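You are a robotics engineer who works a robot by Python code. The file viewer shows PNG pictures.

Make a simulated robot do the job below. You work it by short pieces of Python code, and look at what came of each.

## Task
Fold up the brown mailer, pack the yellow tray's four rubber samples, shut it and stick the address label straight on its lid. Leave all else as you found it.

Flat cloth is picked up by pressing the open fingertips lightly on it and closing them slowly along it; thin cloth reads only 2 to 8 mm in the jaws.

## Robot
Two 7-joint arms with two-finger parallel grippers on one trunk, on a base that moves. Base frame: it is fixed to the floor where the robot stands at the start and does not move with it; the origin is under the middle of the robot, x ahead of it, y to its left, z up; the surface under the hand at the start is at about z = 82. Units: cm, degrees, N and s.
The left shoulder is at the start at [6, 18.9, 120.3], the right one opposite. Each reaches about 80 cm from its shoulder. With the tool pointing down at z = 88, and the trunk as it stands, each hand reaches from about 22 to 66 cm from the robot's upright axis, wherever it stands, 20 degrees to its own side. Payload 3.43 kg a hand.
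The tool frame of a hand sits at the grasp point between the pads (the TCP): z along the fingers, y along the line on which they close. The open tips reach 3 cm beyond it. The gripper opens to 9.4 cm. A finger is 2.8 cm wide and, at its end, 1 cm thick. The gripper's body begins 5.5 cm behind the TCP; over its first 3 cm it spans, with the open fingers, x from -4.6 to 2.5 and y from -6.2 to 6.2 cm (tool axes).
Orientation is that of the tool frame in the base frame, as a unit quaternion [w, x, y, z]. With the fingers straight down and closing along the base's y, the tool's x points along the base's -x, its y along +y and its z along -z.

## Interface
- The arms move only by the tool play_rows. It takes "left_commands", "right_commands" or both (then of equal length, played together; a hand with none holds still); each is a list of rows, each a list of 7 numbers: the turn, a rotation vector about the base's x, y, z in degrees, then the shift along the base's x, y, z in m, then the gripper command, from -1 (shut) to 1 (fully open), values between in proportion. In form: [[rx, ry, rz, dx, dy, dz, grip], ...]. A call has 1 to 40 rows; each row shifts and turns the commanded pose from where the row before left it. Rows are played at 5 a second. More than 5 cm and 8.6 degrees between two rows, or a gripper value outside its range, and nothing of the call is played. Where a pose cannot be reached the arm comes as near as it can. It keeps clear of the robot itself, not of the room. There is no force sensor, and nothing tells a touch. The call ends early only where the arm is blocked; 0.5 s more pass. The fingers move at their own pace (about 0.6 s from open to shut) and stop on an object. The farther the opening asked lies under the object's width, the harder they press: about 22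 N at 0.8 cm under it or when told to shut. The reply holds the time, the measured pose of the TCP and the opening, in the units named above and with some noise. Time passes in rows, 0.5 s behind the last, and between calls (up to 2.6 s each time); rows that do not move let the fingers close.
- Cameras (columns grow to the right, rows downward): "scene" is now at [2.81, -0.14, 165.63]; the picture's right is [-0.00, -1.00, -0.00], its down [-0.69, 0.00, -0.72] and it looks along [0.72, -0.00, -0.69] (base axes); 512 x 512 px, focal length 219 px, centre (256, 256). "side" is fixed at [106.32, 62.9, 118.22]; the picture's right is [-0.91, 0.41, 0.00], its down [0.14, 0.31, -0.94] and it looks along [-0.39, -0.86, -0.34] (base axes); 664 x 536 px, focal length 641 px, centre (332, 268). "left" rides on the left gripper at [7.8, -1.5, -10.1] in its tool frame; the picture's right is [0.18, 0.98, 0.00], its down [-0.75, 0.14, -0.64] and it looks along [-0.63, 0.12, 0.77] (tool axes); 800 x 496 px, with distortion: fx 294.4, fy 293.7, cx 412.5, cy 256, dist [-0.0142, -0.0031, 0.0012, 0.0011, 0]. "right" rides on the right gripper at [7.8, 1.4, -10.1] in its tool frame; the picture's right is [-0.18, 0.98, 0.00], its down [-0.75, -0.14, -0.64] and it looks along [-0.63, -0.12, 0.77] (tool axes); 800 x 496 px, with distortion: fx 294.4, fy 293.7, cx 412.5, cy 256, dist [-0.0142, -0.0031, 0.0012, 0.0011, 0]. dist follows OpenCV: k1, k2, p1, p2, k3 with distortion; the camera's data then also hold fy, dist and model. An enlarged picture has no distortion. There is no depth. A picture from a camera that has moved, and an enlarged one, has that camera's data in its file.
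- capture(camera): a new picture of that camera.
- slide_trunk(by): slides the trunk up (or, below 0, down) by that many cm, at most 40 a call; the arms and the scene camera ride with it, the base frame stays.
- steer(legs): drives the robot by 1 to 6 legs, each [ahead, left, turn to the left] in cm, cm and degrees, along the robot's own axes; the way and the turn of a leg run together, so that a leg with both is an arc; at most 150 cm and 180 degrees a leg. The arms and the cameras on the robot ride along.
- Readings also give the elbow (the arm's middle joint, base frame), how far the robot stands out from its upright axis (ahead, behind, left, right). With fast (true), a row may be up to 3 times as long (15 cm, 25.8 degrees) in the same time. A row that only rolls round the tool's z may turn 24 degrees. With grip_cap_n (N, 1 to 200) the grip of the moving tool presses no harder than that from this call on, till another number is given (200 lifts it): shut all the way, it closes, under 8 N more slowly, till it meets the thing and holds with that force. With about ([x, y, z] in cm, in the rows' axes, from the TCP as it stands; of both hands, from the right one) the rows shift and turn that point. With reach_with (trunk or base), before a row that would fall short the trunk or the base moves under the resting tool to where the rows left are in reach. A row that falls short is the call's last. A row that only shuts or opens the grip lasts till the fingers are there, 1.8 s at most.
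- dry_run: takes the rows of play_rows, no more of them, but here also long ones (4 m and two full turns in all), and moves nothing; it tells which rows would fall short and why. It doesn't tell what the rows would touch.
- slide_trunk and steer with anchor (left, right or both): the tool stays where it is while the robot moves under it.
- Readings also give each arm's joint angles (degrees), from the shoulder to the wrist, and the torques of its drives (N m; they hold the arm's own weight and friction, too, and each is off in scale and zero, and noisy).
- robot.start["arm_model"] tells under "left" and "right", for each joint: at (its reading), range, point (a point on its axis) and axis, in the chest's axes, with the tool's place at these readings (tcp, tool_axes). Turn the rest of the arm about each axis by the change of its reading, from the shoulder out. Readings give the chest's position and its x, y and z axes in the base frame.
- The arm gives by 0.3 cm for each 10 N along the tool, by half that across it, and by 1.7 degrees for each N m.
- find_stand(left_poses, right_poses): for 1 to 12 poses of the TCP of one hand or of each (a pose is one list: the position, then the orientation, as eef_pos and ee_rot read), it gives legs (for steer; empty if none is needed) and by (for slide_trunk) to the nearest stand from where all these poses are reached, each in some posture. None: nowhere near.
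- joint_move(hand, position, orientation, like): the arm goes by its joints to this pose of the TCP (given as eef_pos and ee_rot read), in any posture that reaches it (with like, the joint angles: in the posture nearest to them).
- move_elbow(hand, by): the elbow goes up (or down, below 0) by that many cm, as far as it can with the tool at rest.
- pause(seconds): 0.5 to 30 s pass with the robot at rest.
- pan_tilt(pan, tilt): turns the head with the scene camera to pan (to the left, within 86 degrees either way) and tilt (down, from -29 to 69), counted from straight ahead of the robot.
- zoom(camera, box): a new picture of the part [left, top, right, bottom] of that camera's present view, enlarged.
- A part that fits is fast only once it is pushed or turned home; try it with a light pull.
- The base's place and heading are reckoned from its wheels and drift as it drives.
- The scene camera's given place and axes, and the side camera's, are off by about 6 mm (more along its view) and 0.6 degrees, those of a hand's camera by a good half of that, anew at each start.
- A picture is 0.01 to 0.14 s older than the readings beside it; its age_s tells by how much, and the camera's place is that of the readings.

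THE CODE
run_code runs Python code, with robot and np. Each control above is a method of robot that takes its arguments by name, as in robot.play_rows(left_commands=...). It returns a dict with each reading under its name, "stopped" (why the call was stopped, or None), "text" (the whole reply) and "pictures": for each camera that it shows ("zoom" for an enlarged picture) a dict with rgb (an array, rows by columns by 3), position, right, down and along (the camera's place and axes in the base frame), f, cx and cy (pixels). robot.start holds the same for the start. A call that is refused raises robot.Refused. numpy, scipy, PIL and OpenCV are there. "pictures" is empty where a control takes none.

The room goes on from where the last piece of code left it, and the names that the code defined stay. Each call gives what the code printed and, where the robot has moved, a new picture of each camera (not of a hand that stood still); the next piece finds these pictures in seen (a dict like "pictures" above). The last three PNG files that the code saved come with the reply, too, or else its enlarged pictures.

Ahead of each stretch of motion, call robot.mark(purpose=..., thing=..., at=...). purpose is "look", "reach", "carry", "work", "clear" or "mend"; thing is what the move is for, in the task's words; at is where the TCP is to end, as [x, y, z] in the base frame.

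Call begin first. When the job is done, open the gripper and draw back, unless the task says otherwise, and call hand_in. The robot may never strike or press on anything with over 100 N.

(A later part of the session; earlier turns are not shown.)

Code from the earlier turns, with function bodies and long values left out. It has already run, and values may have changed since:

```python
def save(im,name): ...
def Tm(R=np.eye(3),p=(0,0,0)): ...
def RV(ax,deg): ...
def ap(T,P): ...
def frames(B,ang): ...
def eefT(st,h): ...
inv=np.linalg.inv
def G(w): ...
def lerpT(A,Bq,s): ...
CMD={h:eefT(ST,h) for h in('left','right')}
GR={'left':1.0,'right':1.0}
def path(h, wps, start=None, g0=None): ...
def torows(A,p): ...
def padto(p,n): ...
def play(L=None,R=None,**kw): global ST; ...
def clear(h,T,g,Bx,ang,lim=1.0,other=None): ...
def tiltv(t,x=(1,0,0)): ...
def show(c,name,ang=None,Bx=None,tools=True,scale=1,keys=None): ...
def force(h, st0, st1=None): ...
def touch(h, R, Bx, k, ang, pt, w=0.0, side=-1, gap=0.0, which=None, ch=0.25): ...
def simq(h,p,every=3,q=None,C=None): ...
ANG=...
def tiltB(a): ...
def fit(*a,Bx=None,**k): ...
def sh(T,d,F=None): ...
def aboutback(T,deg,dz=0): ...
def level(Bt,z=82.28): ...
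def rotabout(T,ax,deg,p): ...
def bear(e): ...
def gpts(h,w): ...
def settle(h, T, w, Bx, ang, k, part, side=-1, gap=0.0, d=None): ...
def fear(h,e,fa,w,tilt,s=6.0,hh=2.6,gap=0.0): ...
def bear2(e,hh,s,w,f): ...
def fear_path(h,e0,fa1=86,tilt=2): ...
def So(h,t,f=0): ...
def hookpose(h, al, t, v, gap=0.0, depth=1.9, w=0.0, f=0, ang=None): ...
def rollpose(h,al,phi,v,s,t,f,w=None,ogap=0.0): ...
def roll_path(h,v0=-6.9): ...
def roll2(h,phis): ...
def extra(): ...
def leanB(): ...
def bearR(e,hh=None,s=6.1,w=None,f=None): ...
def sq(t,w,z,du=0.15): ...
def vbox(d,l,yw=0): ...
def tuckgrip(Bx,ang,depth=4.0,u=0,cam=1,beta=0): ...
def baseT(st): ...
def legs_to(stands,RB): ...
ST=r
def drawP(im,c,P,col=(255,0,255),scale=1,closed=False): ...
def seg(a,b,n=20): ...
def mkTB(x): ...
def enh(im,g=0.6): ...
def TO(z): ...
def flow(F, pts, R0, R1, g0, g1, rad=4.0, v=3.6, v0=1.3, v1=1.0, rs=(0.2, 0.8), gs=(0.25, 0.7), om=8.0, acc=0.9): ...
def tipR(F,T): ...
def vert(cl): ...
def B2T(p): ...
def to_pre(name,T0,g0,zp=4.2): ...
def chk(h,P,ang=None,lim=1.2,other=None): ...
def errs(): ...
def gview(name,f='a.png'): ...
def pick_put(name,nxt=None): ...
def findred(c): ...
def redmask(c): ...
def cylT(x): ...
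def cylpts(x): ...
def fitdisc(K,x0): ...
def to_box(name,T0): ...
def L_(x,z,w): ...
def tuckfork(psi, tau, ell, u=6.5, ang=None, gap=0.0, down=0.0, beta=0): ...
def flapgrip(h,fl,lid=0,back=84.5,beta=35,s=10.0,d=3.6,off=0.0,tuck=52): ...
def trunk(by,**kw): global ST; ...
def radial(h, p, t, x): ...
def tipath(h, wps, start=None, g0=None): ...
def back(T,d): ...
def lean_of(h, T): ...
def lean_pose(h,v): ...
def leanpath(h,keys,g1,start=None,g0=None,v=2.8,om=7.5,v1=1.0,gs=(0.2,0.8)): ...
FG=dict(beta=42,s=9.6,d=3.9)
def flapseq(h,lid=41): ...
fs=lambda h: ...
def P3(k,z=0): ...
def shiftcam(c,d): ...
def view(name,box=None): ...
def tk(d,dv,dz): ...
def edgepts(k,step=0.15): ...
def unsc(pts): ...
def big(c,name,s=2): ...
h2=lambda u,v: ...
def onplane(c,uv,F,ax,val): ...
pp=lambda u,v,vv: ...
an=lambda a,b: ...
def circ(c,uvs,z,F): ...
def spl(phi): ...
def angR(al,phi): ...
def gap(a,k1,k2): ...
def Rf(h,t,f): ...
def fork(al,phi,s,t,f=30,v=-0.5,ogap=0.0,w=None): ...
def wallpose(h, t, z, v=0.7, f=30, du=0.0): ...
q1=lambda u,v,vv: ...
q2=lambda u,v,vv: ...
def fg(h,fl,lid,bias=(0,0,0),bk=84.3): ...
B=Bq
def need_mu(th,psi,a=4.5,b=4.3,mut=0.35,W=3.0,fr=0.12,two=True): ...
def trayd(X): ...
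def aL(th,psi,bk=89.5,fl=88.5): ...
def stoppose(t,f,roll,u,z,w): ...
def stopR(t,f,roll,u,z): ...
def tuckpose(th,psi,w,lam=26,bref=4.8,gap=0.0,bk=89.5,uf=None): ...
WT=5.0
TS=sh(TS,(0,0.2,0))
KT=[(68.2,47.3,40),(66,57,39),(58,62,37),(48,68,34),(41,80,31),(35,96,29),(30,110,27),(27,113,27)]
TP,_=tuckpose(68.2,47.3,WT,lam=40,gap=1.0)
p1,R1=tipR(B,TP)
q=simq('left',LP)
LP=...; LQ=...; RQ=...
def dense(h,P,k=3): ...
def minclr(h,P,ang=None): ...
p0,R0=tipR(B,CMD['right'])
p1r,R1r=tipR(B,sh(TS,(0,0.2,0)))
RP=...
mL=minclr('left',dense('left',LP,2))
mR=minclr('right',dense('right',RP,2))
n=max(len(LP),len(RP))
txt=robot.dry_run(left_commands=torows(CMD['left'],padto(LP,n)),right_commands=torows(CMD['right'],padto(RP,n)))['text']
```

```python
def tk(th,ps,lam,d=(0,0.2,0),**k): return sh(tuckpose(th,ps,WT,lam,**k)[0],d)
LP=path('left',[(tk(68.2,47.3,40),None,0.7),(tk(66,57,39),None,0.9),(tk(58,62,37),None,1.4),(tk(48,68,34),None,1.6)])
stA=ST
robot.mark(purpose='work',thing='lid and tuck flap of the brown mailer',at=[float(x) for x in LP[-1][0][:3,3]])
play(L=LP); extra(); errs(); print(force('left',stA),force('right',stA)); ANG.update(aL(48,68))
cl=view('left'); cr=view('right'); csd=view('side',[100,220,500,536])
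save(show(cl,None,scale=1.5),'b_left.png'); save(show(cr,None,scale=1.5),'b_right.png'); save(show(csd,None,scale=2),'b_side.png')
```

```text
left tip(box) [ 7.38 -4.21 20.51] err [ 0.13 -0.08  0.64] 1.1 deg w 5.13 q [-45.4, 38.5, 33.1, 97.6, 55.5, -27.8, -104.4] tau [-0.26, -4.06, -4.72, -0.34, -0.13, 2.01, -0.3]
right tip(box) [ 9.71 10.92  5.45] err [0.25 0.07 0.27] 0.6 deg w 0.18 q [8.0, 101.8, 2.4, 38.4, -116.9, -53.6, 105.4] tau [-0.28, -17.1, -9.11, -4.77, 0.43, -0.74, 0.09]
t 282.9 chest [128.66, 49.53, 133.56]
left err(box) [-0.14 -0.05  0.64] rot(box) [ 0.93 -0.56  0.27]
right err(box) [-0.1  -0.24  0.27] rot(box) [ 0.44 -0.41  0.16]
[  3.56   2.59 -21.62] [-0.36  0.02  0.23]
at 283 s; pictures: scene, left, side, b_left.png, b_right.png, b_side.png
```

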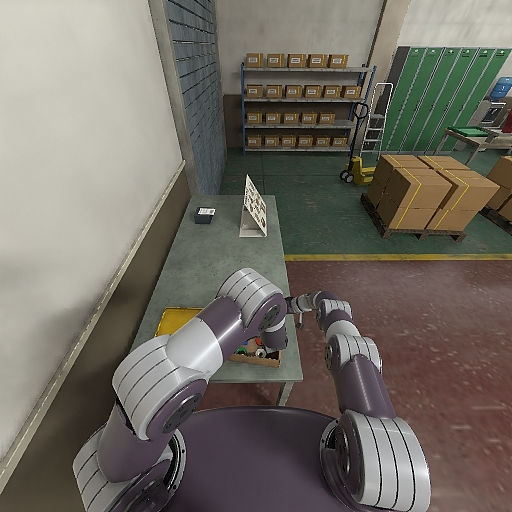

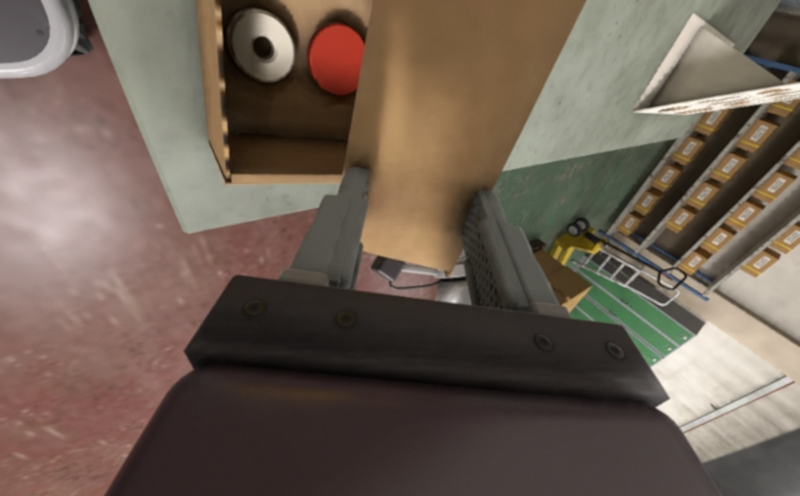

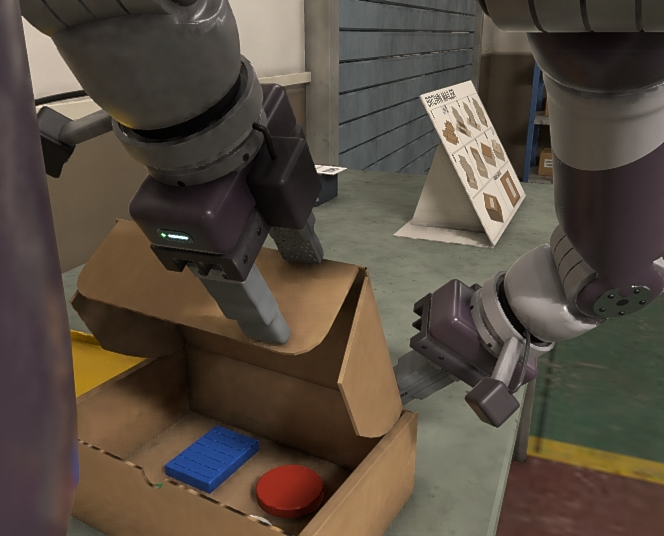

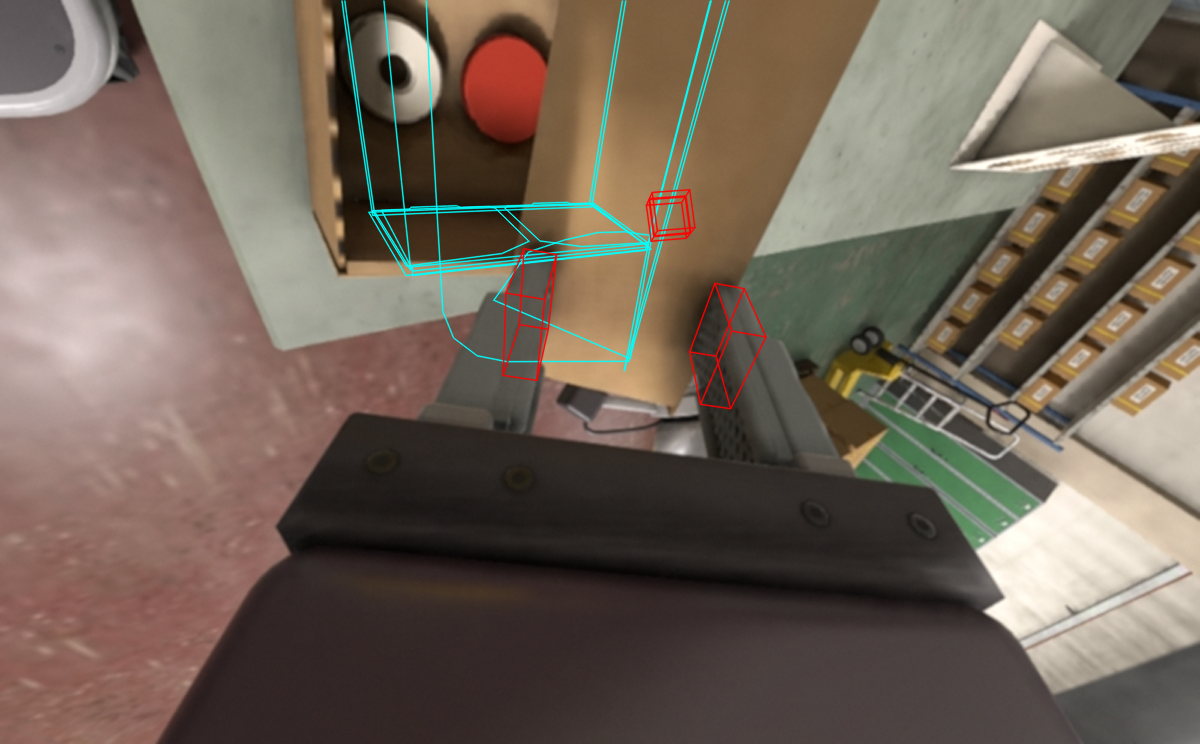

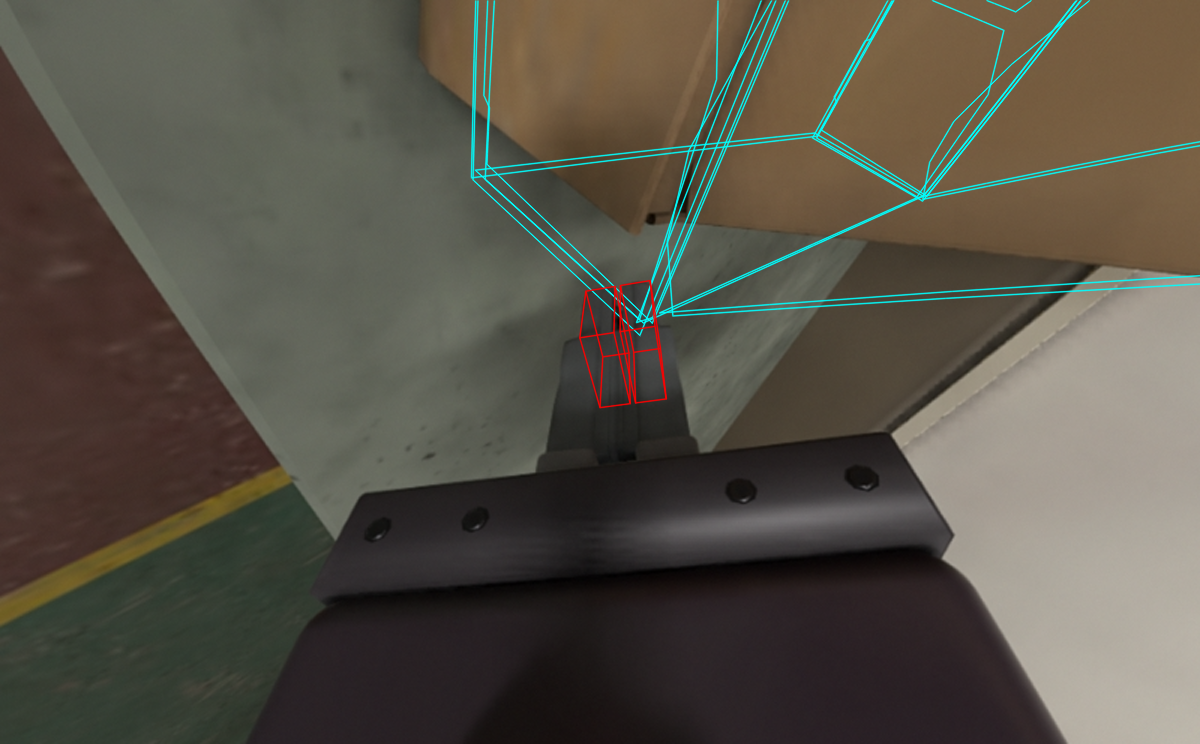

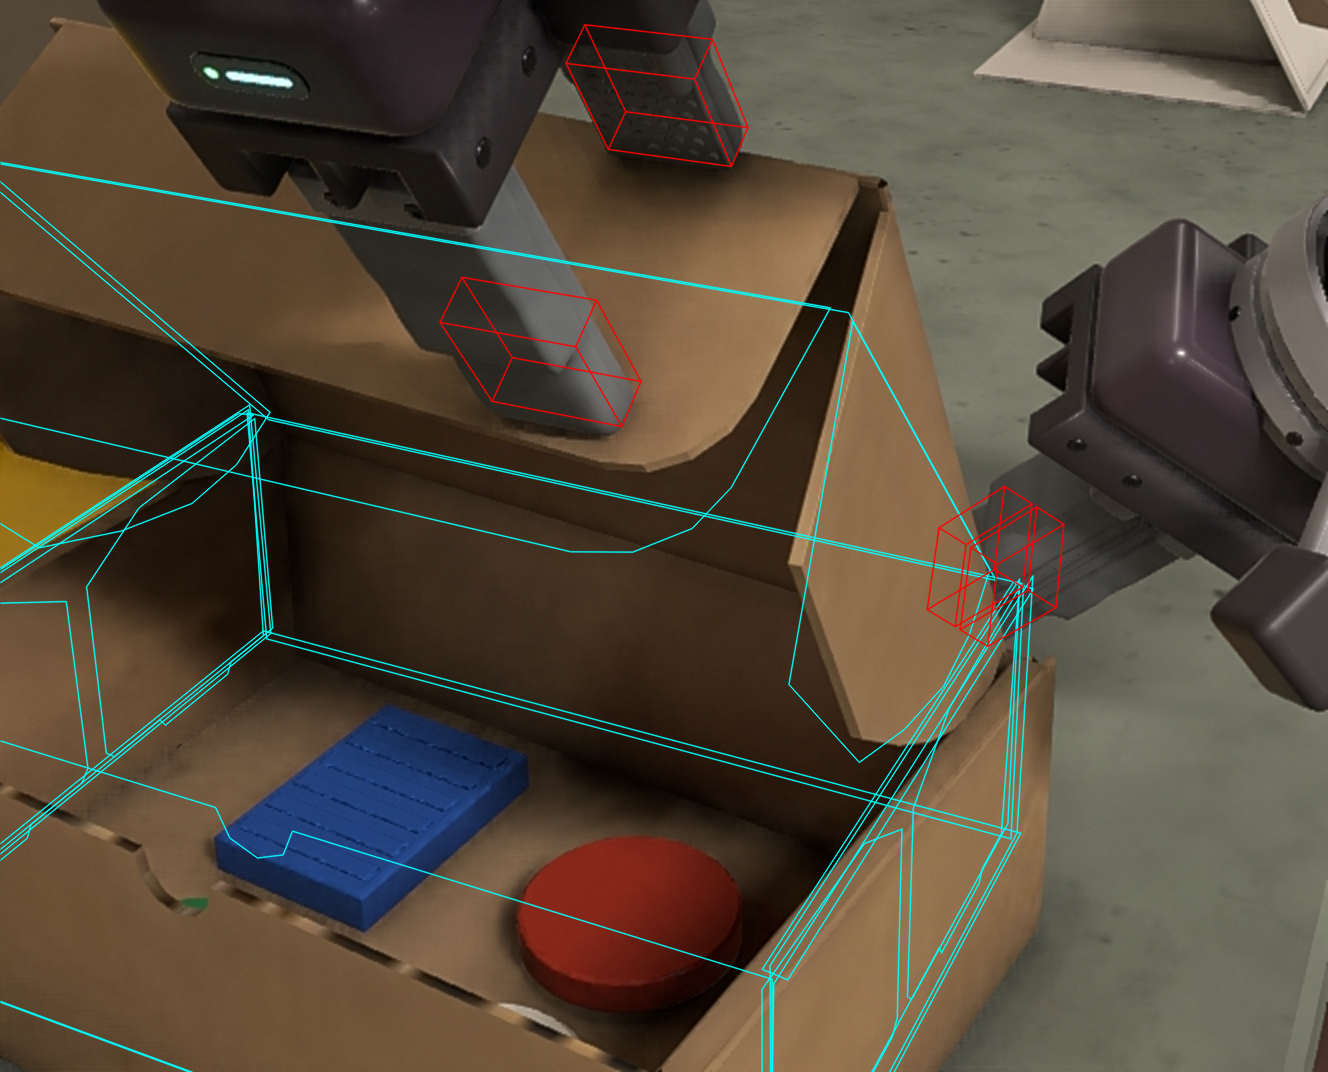

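```python
csd=view('side',[50,200,450,536]); big(csd,'b_side.png')
c4=view('side',[60,280,220,420]); big(c4,'d_side2.png')
c3=view('right',[330,0,620,190]); big(c3,'d_right.png')
```

```text
at 283 s; pictures: b_side.png, d_side2.png, d_right.png
```

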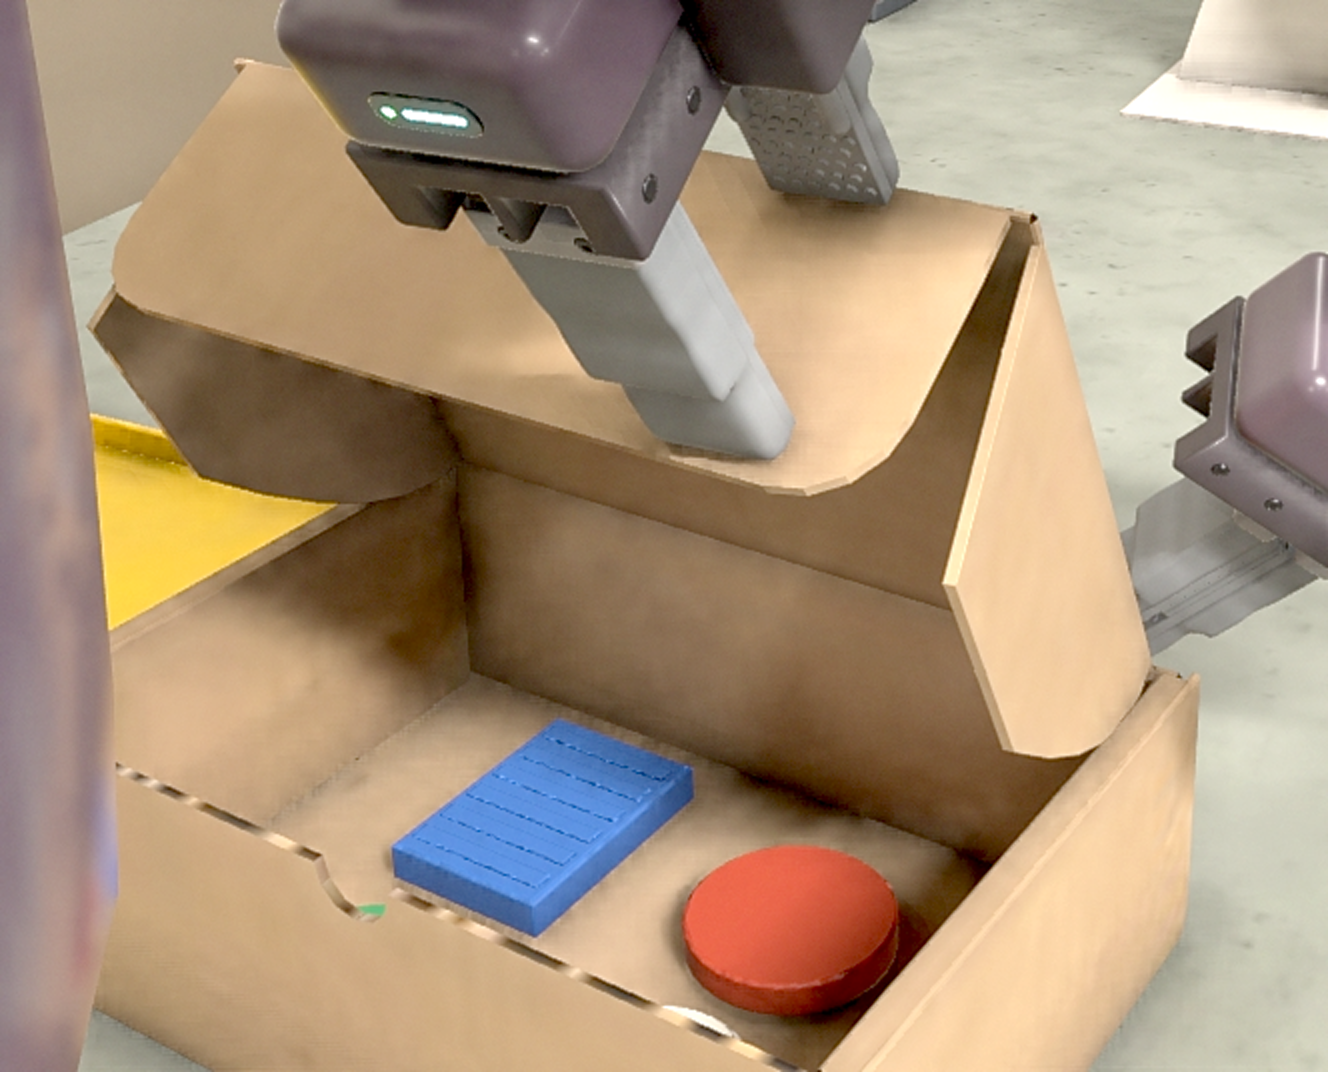

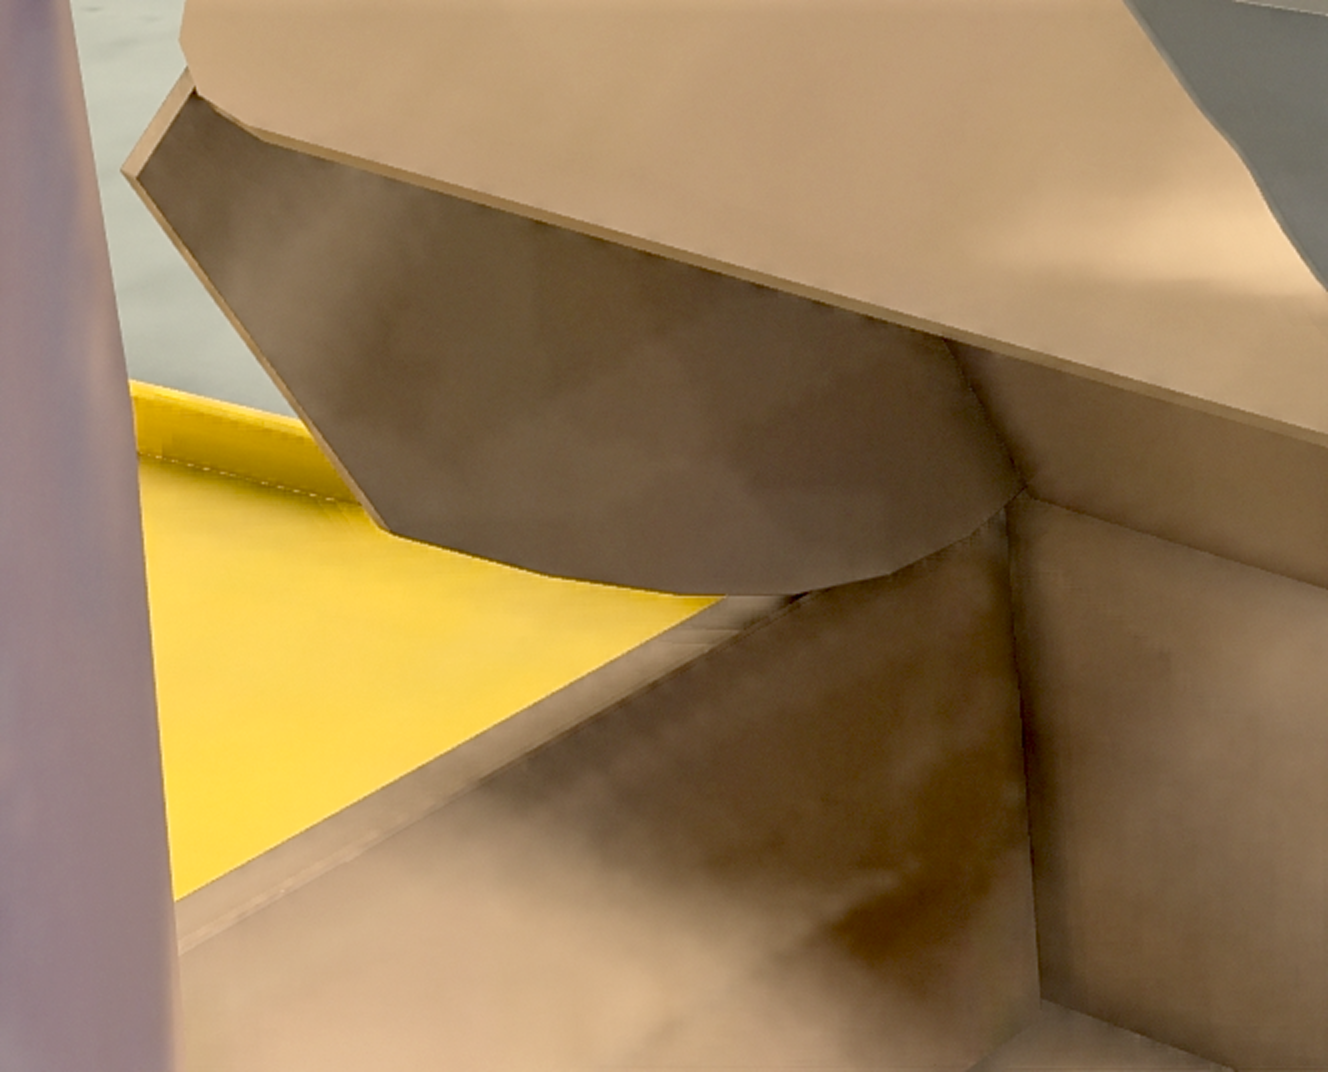

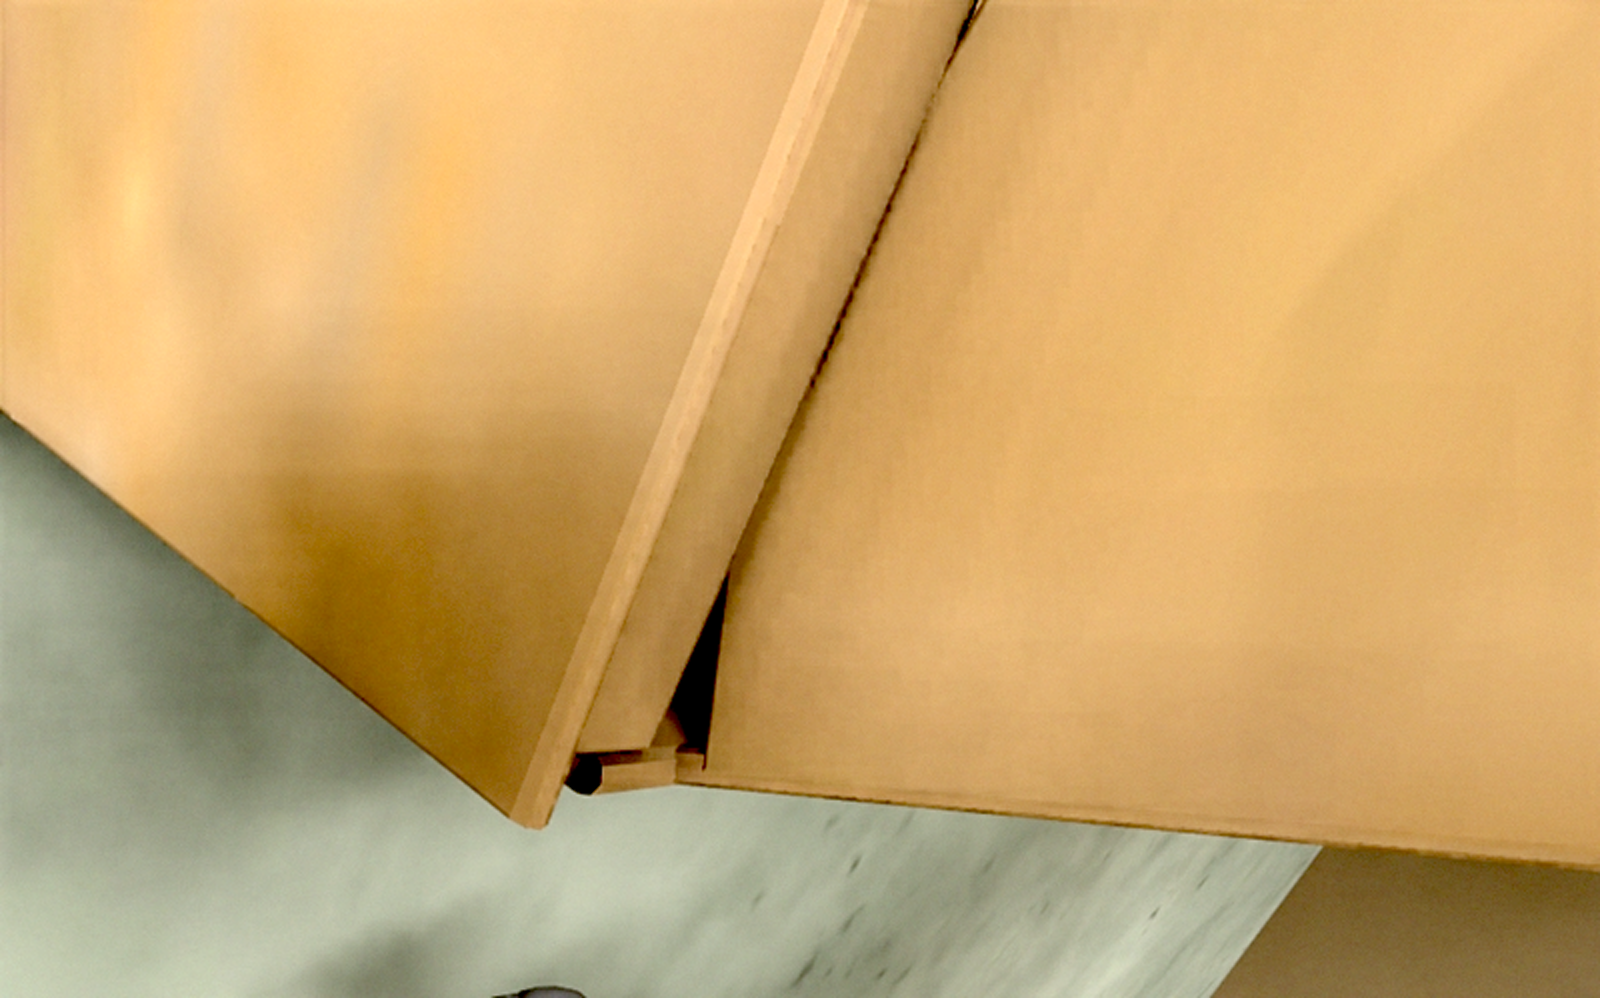

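```python
cs2=view('scene',[205,287,300,378]); cr=view('right'); cl=view('left')
pts=[(csd,'lid',(-11.52,32.0,-0.15),h2(238,64)),(csd,'lid',(11.52,32.0,-0.15),h2(1032,217)),
(csd,'dustL',(-18.44,28.94,0),h2(94,330)),(csd,'dustL',(-18.44,23.07,0),h2(199,475)),(csd,'dustR',(18.44,28.94,-0.15),h2(951,583)),(csd,'dustR',(18.44,23.07,-0.15),h2(1008,750)),
(csd,'tuck',(8.83,39.27,-0.15),h2(805,493)),(csd,'tuck',(-8.83,39.27,-0.15),h2(143,310)),
(csd,'sideR',(20.6,8.32,-0.15),h2(1195,678)),(csd,'back',(-11.52,16.04,0),h2(459,463)),(csd,'base',(-11.75,8.0,0),h2(470,671)),(csd,'front',(0,-14.98,-0.15),h2(365,915)),(csd,'sideR',(12.5,8.32,-0.3),h2(1185,935)),
(c3,'sideR',(20.6,8.32,-0.15),h2(530,822)),(cr,'sideR',(12.5,8.32,-0.3),np.array([430,73])/1.5),(cl,'sideR',(20.6,-8.32,-0.15),np.array([341,273])/1.5),(cl,'sideR',(12.5,-8.32,-0.3),np.array([313,216])/1.5)]
B0=B.copy(); Bi=B@Tm(RV((0,0,1),-7),(0,-2,0)); a0={**ANG,'lid':30,'tuck':85,'dustL':78,'dustR':86}
Bq,aq=fit([],keys=['back','lid','dustL','dustR','tuck'],pts=unsc(pts),dof='xyr',ang=a0,Bx=Bi)
Bq6,aq6=fit([],keys=['back','lid','dustL','dustR','tuck'],pts=unsc(pts),dof='xyzabr',ang=a0,Bx=Bi)
print(inv(B)@Bq)
save(show(csd,None,aq,Bq,scale=2),'b_side.png'); save(show(cs2,None,aq,Bq,scale=2),'b_scene.png'); save(show(cl,None,aq,Bq,scale=1.5),'b_left.png')
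```

```text
fit xyr [0.58 0.12 1.26] {'back': 90.8, 'lid': 24.7, 'dustL': 82.7, 'dustR': 84.9, 'tuck': 101.6} [] pts [  0.5  -0.1   6.1  -0.3  -0.7  -0.3  -0.3   2.4   0.7  -2.9   0.5  -2.5 -11.7   0.4   4.4   4.1   0.9  -6.1   1.    1.    3.1   3.6   0.8   1.9  -0.1  -3.3
   6.3   5.1  -9.1  -7.6  -3.3   5.4  -2.5  -1. ]
fit xyzabr [ 0.32  0.19 -0.12  0.19  0.66  1.69] {'back': 90.6, 'lid': 24.5, 'dustL': 83.8, 'dustR': 85.2, 'tuck': 101.0} [] pts [  0.9  -1.4   8.1   2.9   0.4  -1.4  -0.4   1.4   1.4  -1.   -0.9  -1.5 -10.    1.2   3.9   2.   -2.3  -4.5  -1.9  -0.3  -0.8   1.9  -0.    3.3  -4.6  -3.3
   0.    2.5  -4.3  -3.9  -2.    2.1  -1.1  -4.4]
[[ 0.99  0.1   0.    0.59]
 [-0.1   0.99  0.   -1.95]
 [ 0.    0.    1.    0.  ]
 [ 0.    0.    0.    1.  ]]
at 283 s; pictures: b_side.png, b_scene.png, b_left.png
```

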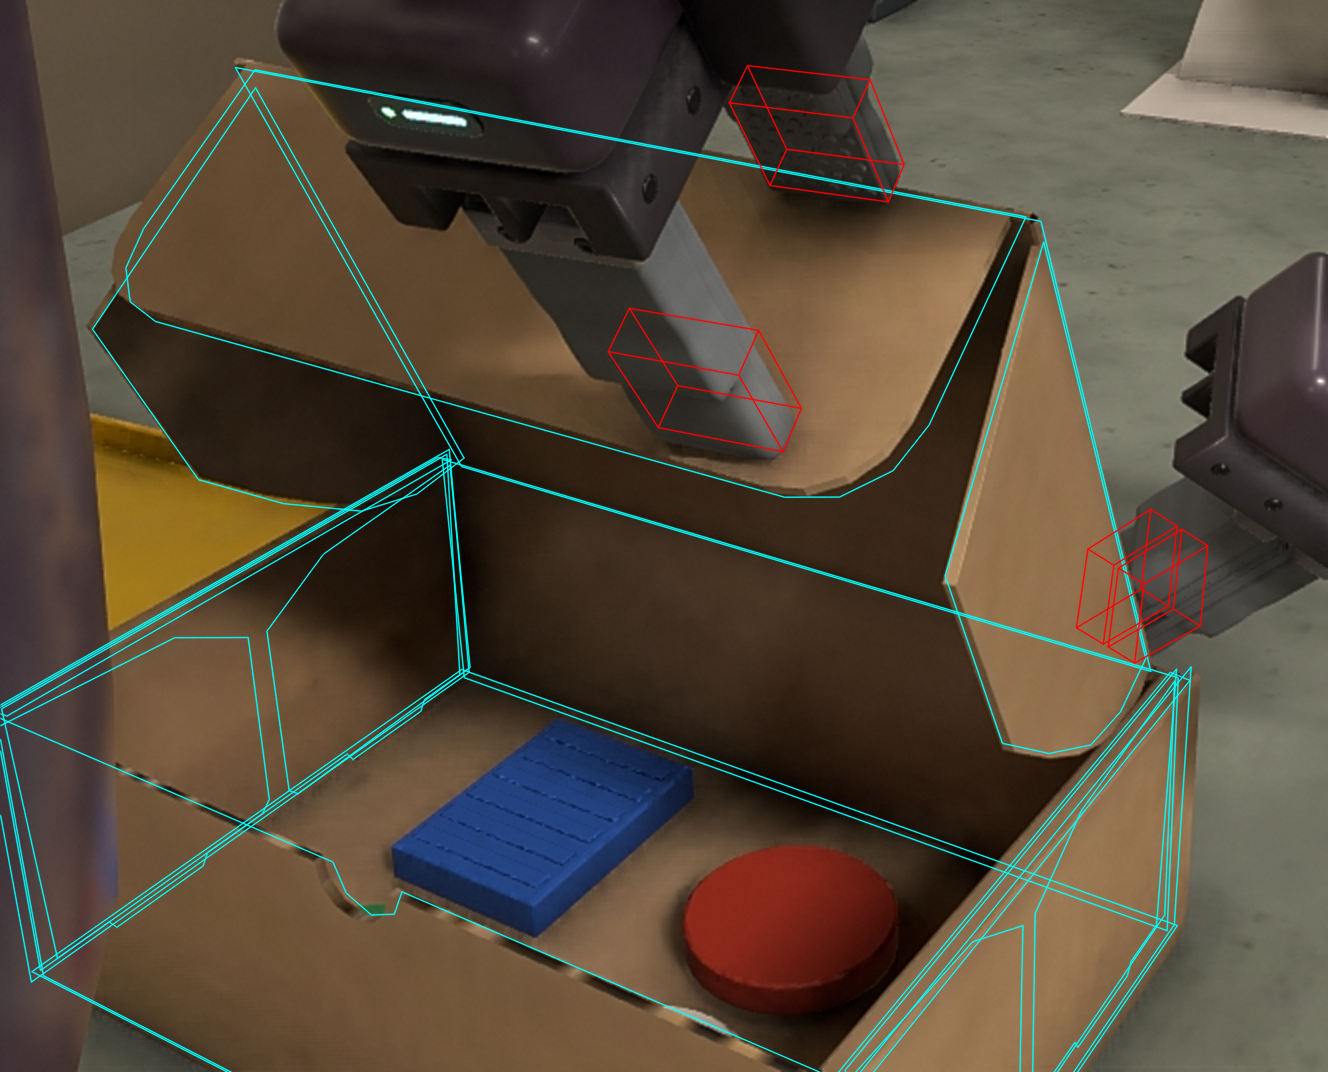

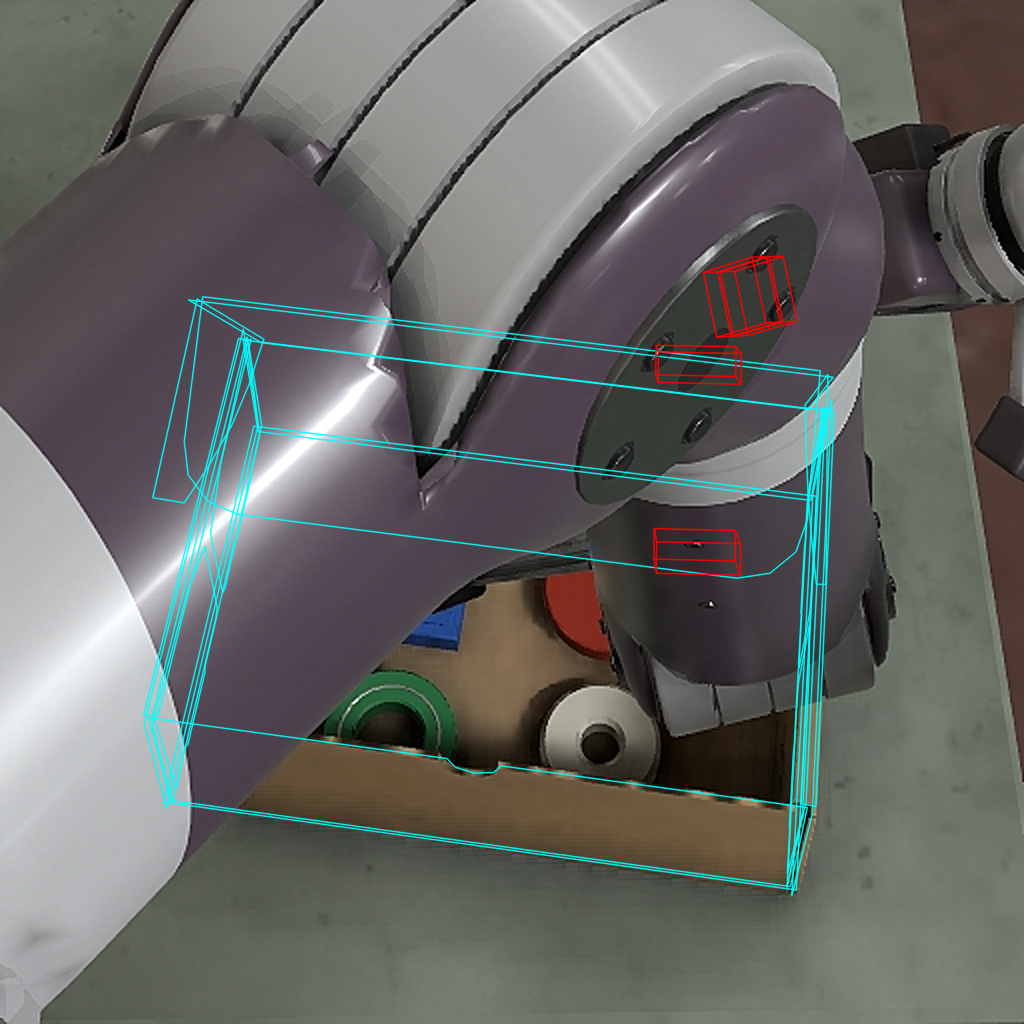

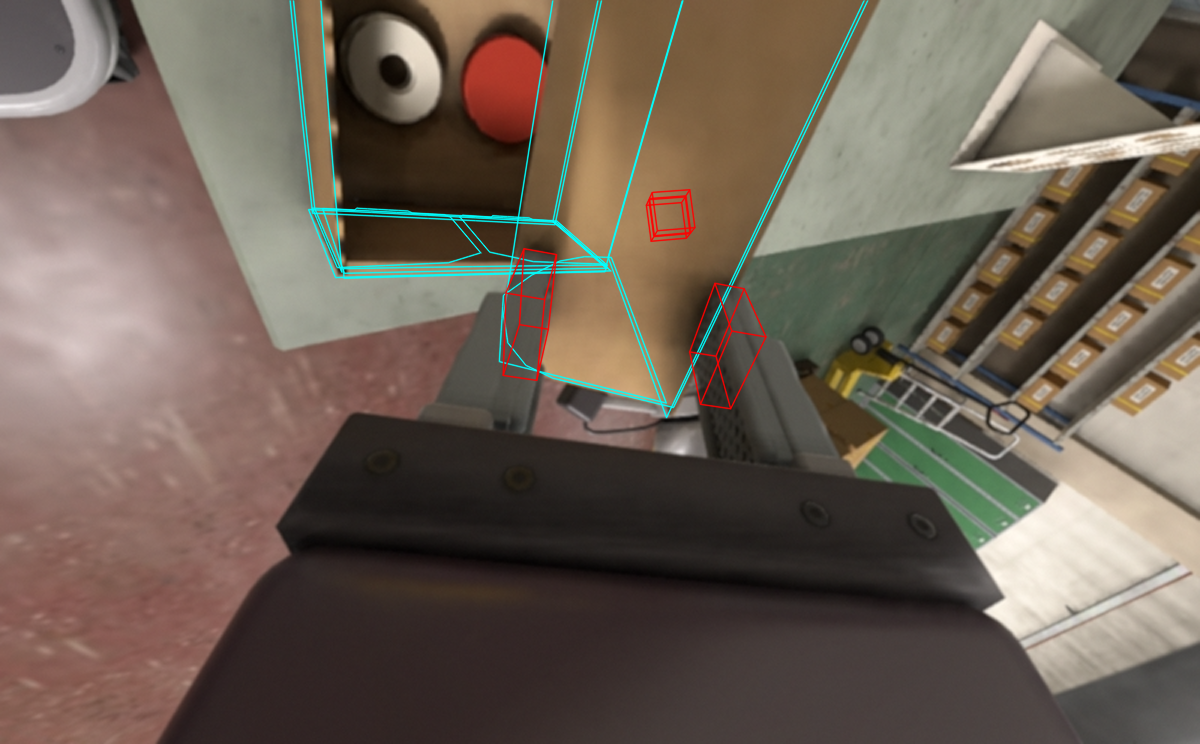

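```python
B=Bq@Tm(RV((0,0,1),0.2),(-0.1,0.05,0)); ANG.update({k:float(aq[k]) for k in['back','lid','dustL','dustR','tuck']}); AJ=dict(ANG)
AR={**ANG,'back':90,'lid':22,'tuck':52,'dustL':82,'dustR':82.5}
# where the left front fingertip is on the tuck
X=ap(inv(frames(B,AJ)['tuck'])@eefT(ST,'left'),gpts('left',5.1)['f-']); k=np.argsort(-X[:,2])[:30]; print('front tip on tuck',X[k].mean(0)-[0,32,0], lean_of('left',CMD['left']))
def pushL(Bx,fl,lid,bk=90,s=10.5,d=4.6,gap=0.0,lam=40,tin=40):
    a={**AR,'back':bk,'lid':lid,'dustL':fl}; R=RV((0,1,0),-tin)@tiltv(lam,(-1,0,0))
    return touch('left',R,Bx,'dustL',a,(-(11.52+d),16.04+s),w=0.2,gap=gap)
for fl,lid in[(82,22),(95,24),(95,35),(95,45.5)]:
    a={**AR,'lid':lid,'dustL':fl,'dustR':fl}; T=pushL(B,fl,lid); print(fl,lid,ap(inv(B)@T,[0,0,3]),clear('left',T,G(0.2),B,a,2.0))
    T=flapgrip('right',fl,lid,90,**FG)[0]; print('   R',ap(inv(B)@T,[0,0,3]),[r for r in clear('right',T,G(0.7),B,a,2.0) if 'dustR' not in r])
Tq=tuckpose(64.5,101.6,WT,34,bref=6.1,bk=90.8,uf=7.1)[0]; print(tipR(B,Tq)[0],tipR(B,eefT(ST,'left'))[0],tipR(B,CMD['left'])[0])
```

```text
front tip on tuck [ 8.14  6.16 -0.61] [   7.2    -1.62   19.84   29.    -17.76 -174.46]
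82 22 [-13.67   0.8   15.28] ['f+/dustL 0.47', 'f-/dustL -0.13']
   R [12.06  0.98 15.19] ['body/tuck 1.42']
95 24 [-12.6    0.3   14.87] ['f+/dustL 0.24', 'f-/dustL -0.14']
   R [11.18  0.7  14.92] ['body/tuck 1.02']
95 35 [-12.6   -1.02  13.1 ] ['f+/dustL 0.24', 'f-/dustL -0.14']
   R [11.18 -0.53 13.37] ['body/tuck 1.02']
95 45.5 [-12.61  -1.93  11.22] ['f+/dustL 0.24', 'f-/sideL 1.98', 'f-/spL 1.89', 'f-/dustL -0.14', 'body/tuck 1.64']
   R [11.18 -1.42 11.69] ['body/tuck 1.02', 'cam/table 1.50']
[ 7.1  -1.16 20.33] [ 7.08 -1.64 20.51] [ 7.2  -1.62 19.84]
at 283 s; pictures: none, as the robot has not moved
```

```python
def tkm(th,ps,lam,bref,gap=0.0): return tuckpose(th,ps,WT,lam,bref=bref,gap=gap,bk=90.4,uf=7.1)[0]
L1=path('left',[(sh(eefT(ST,'left'),(0,0,0.25)),None,0.9),(tkm(65.5,84,34,6.0),None,1.3),(tkm(67,68,35,5.6),None,1.6),(tkm(68,52,36,5.3,0.6),None,1.9)])
TPL=pushL(B,82,22,gap=0.9); pA,RA=tipR(B,L1[-1][0]); pB,RB=tipR(B,TPL)
L2=flow(B,[pA,pA+[-2,-0.5,2.5],(-15.5,-1,27.5),pB+[-3,-0.5,1.5],pB],RA,RB,G(WT),G(0.2),rad=[2,5,3],v=3.4,v0=2.0,rs=(0.15,0.7),gs=(0.1,0.5))
LP=L1+L2
TG=flapgrip('right',82.5,22,90,**FG)[0]; p0,R0=tipR(B,CMD['right']); p1,R1=tipR(B,TG); print(p0)
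RP=flow(B,[p0,p0+[6.5,0,2.5],(18.5,2,12),(15.5,-6.5,16.5),p1-R1[:,2]*5.5,p1],R0,R1,GR['right'],G(3.4),rad=[3,4,2.5,2.5],v=2.6,rs=(0.1,0.78),gs=(0.3,0.6),om=7.0)
print(len(L1),len(LP),len(RP))
print(minclr('left',L2,AR)); print(minclr('right',RP,AR))
n=max(len(LP),len(RP)); LPp,RPp=padto(LP,n),padto(RP,n)
print([x for a,b in zip(LPp,RPp) for x in clear('left',a[0],a[1],B,AR,-9,other=b)])
print(robot.dry_run(left_commands=torows(CMD['left'],LPp),right_commands=torows(CMD['right'],RPp))['text'])
simq('left',LP); simq('right',RP)
for i,(a,b) in enumerate(zip(LPp,RPp)): print(i,tipR(B,a[0])[0],tipR(B,b[0])[0])
```

```text
[ 8.01 13.88  5.2 ]
5 18 16
[1.97, 2.72, 2.72, 2.74, 2.78, 2.75, 3.28, 3.4, 3.5, 3.35, 2.87, 1.74, 0.73]
[3.08, 3.47, 3.23, 2.5, 3.02, 3.5, 3.5, 3.48, 2.58, 1.6, 1.68, 2.31, 1.39, 1.55, 1.35, 1.35]
[]
every row is in reach
0 [ -45.   38.   33.   98.   56.  -28. -105.] 
3 [ -43.   32.   30.  103.   54.  -24. -111.] 
6 [ -36.   22.   32.  109.   47.  -22. -111.] 
9 [ -7.   6.  59. 101. -34. -30. -48.] 
12 [ 20.  29.  51.  94. -71. -51. -29.] 
15 [ 21.  45.  51.  80. -69. -52. -33.] 
17 [ 17.  48.  53.  77. -65. -53. -35.] 
0 [  10.  103.    1.   38. -119.  -56.  106.] 
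3 [ 16.  73.  27.  62. -92. -42.  68.] 
6 [ 15.  44.  66.  70. -45. -47.  20.] 
9 [ -0.  32.  87.  77.  -7. -73.   2.] 
12 [-30.  31.  89.  77.  29. -78.   6.] 
15 [-24.  38.  84.  68.  24. -73.   1.] 
0 [ 7.08 -1.64 20.74] [ 9.63 13.88  5.83]
1 [ 7.09 -1.64 21.86] [11.94 13.87  6.72]
2 [ 7.1  -1.4  23.28] [14.13 13.13  7.73]
3 [ 7.1  -0.93 24.91] [15.41 11.18  8.68]
4 [ 7.1  -0.23 26.68] [16.18  8.89  9.51]
5 [ 5.55 -0.57 28.39] [16.95  6.6  10.33]
6 [ 2.58 -0.76 28.98] [17.65  4.3  11.19]
7 [-0.67 -0.8  28.71] [17.9   1.96 12.17]
8 [-3.91 -0.85 28.45] [17.62 -0.33 13.25]
9 [-7.16 -0.89 28.18] [16.91 -2.51 14.39]
10 [-10.4   -0.93  27.92] [16.14 -4.66 15.53]
11 [-13.52  -0.89  27.07] [14.49 -5.55 16.85]
12 [-15.73  -0.63  24.76] [12.84 -3.72 17.2 ]
13 [-16.61  -0.24  21.78] [12.28 -1.67 16.49]
14 [-17.08   0.11  19.18] [12.13 -0.12 15.72]
15 [-16.69   0.46  17.1 ] [12.03  0.97 15.18]
16 [-15.58   0.74  15.9 ] [12.03  0.97 15.18]
17 [-14.56   0.92  15.32] [12.03  0.97 15.18]
at 283 s; pictures: scene, side
```

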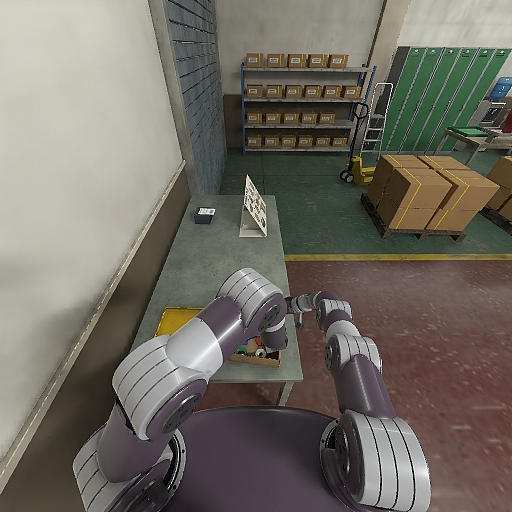

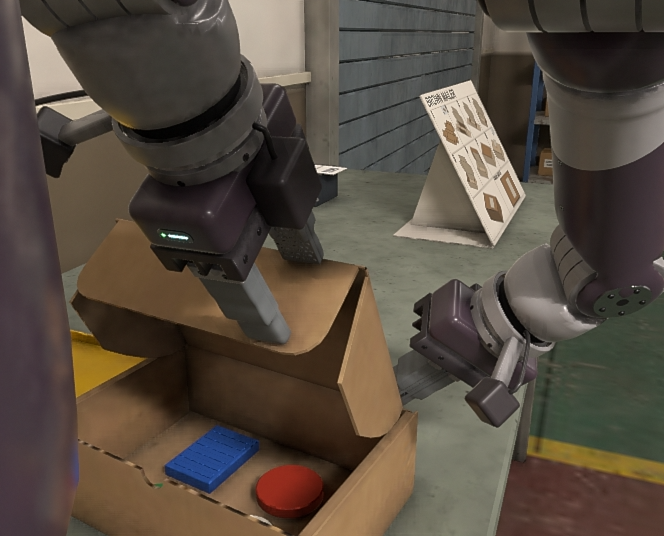

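```python
robot.mark(purpose='mend',thing='dust flaps of the brown mailer',at=[float(x) for x in TG[:3,3]])
play(L=LPp[:7],R=RPp[:7]); extra(); errs()
cl=view('left'); cr=view('right'); csd=view('side',[50,180,450,536])
save(show(cl,None,AR,scale=1.5),'b_left.png'); save(show(cr,None,AR,scale=1.5),'b_right.png'); save(show(csd,None,AR,scale=2),'b_side.png')
```

```text
left tip(box) [ 2.49 -0.86 28.91] err [ 0.13 -0.04 -0.06] 0.5 deg w 4.36 q [-36.5, 21.7, 31.6, 110.4, 45.6, -22.6, -109.7] tau [0.58, -9.73, -9.33, -3.32, 0.24, -0.54, -0.1]
right tip(box) [17.67  4.13 11.26] err [0.12 0.1  0.08] 0.6 deg w 1.81 q [14.8, 48.3, 56.5, 79.1, -42.1, -49.8, 15.7] tau [-0.36, -11.71, -6.45, -1.91, -0.1, -0.92, 0.15]
t 285.3 chest [128.55, 49.47, 133.63]
left err(box) [-0.11 -0.09 -0.06] rot(box) [-0.27 -0.04 -0.39]
right err(box) [ 0.01 -0.16  0.08] rot(box) [ 0.05 -0.49  0.35]
at 285 s; pictures: scene, right, left, side, b_left.png, b_right.png, b_side.png
```

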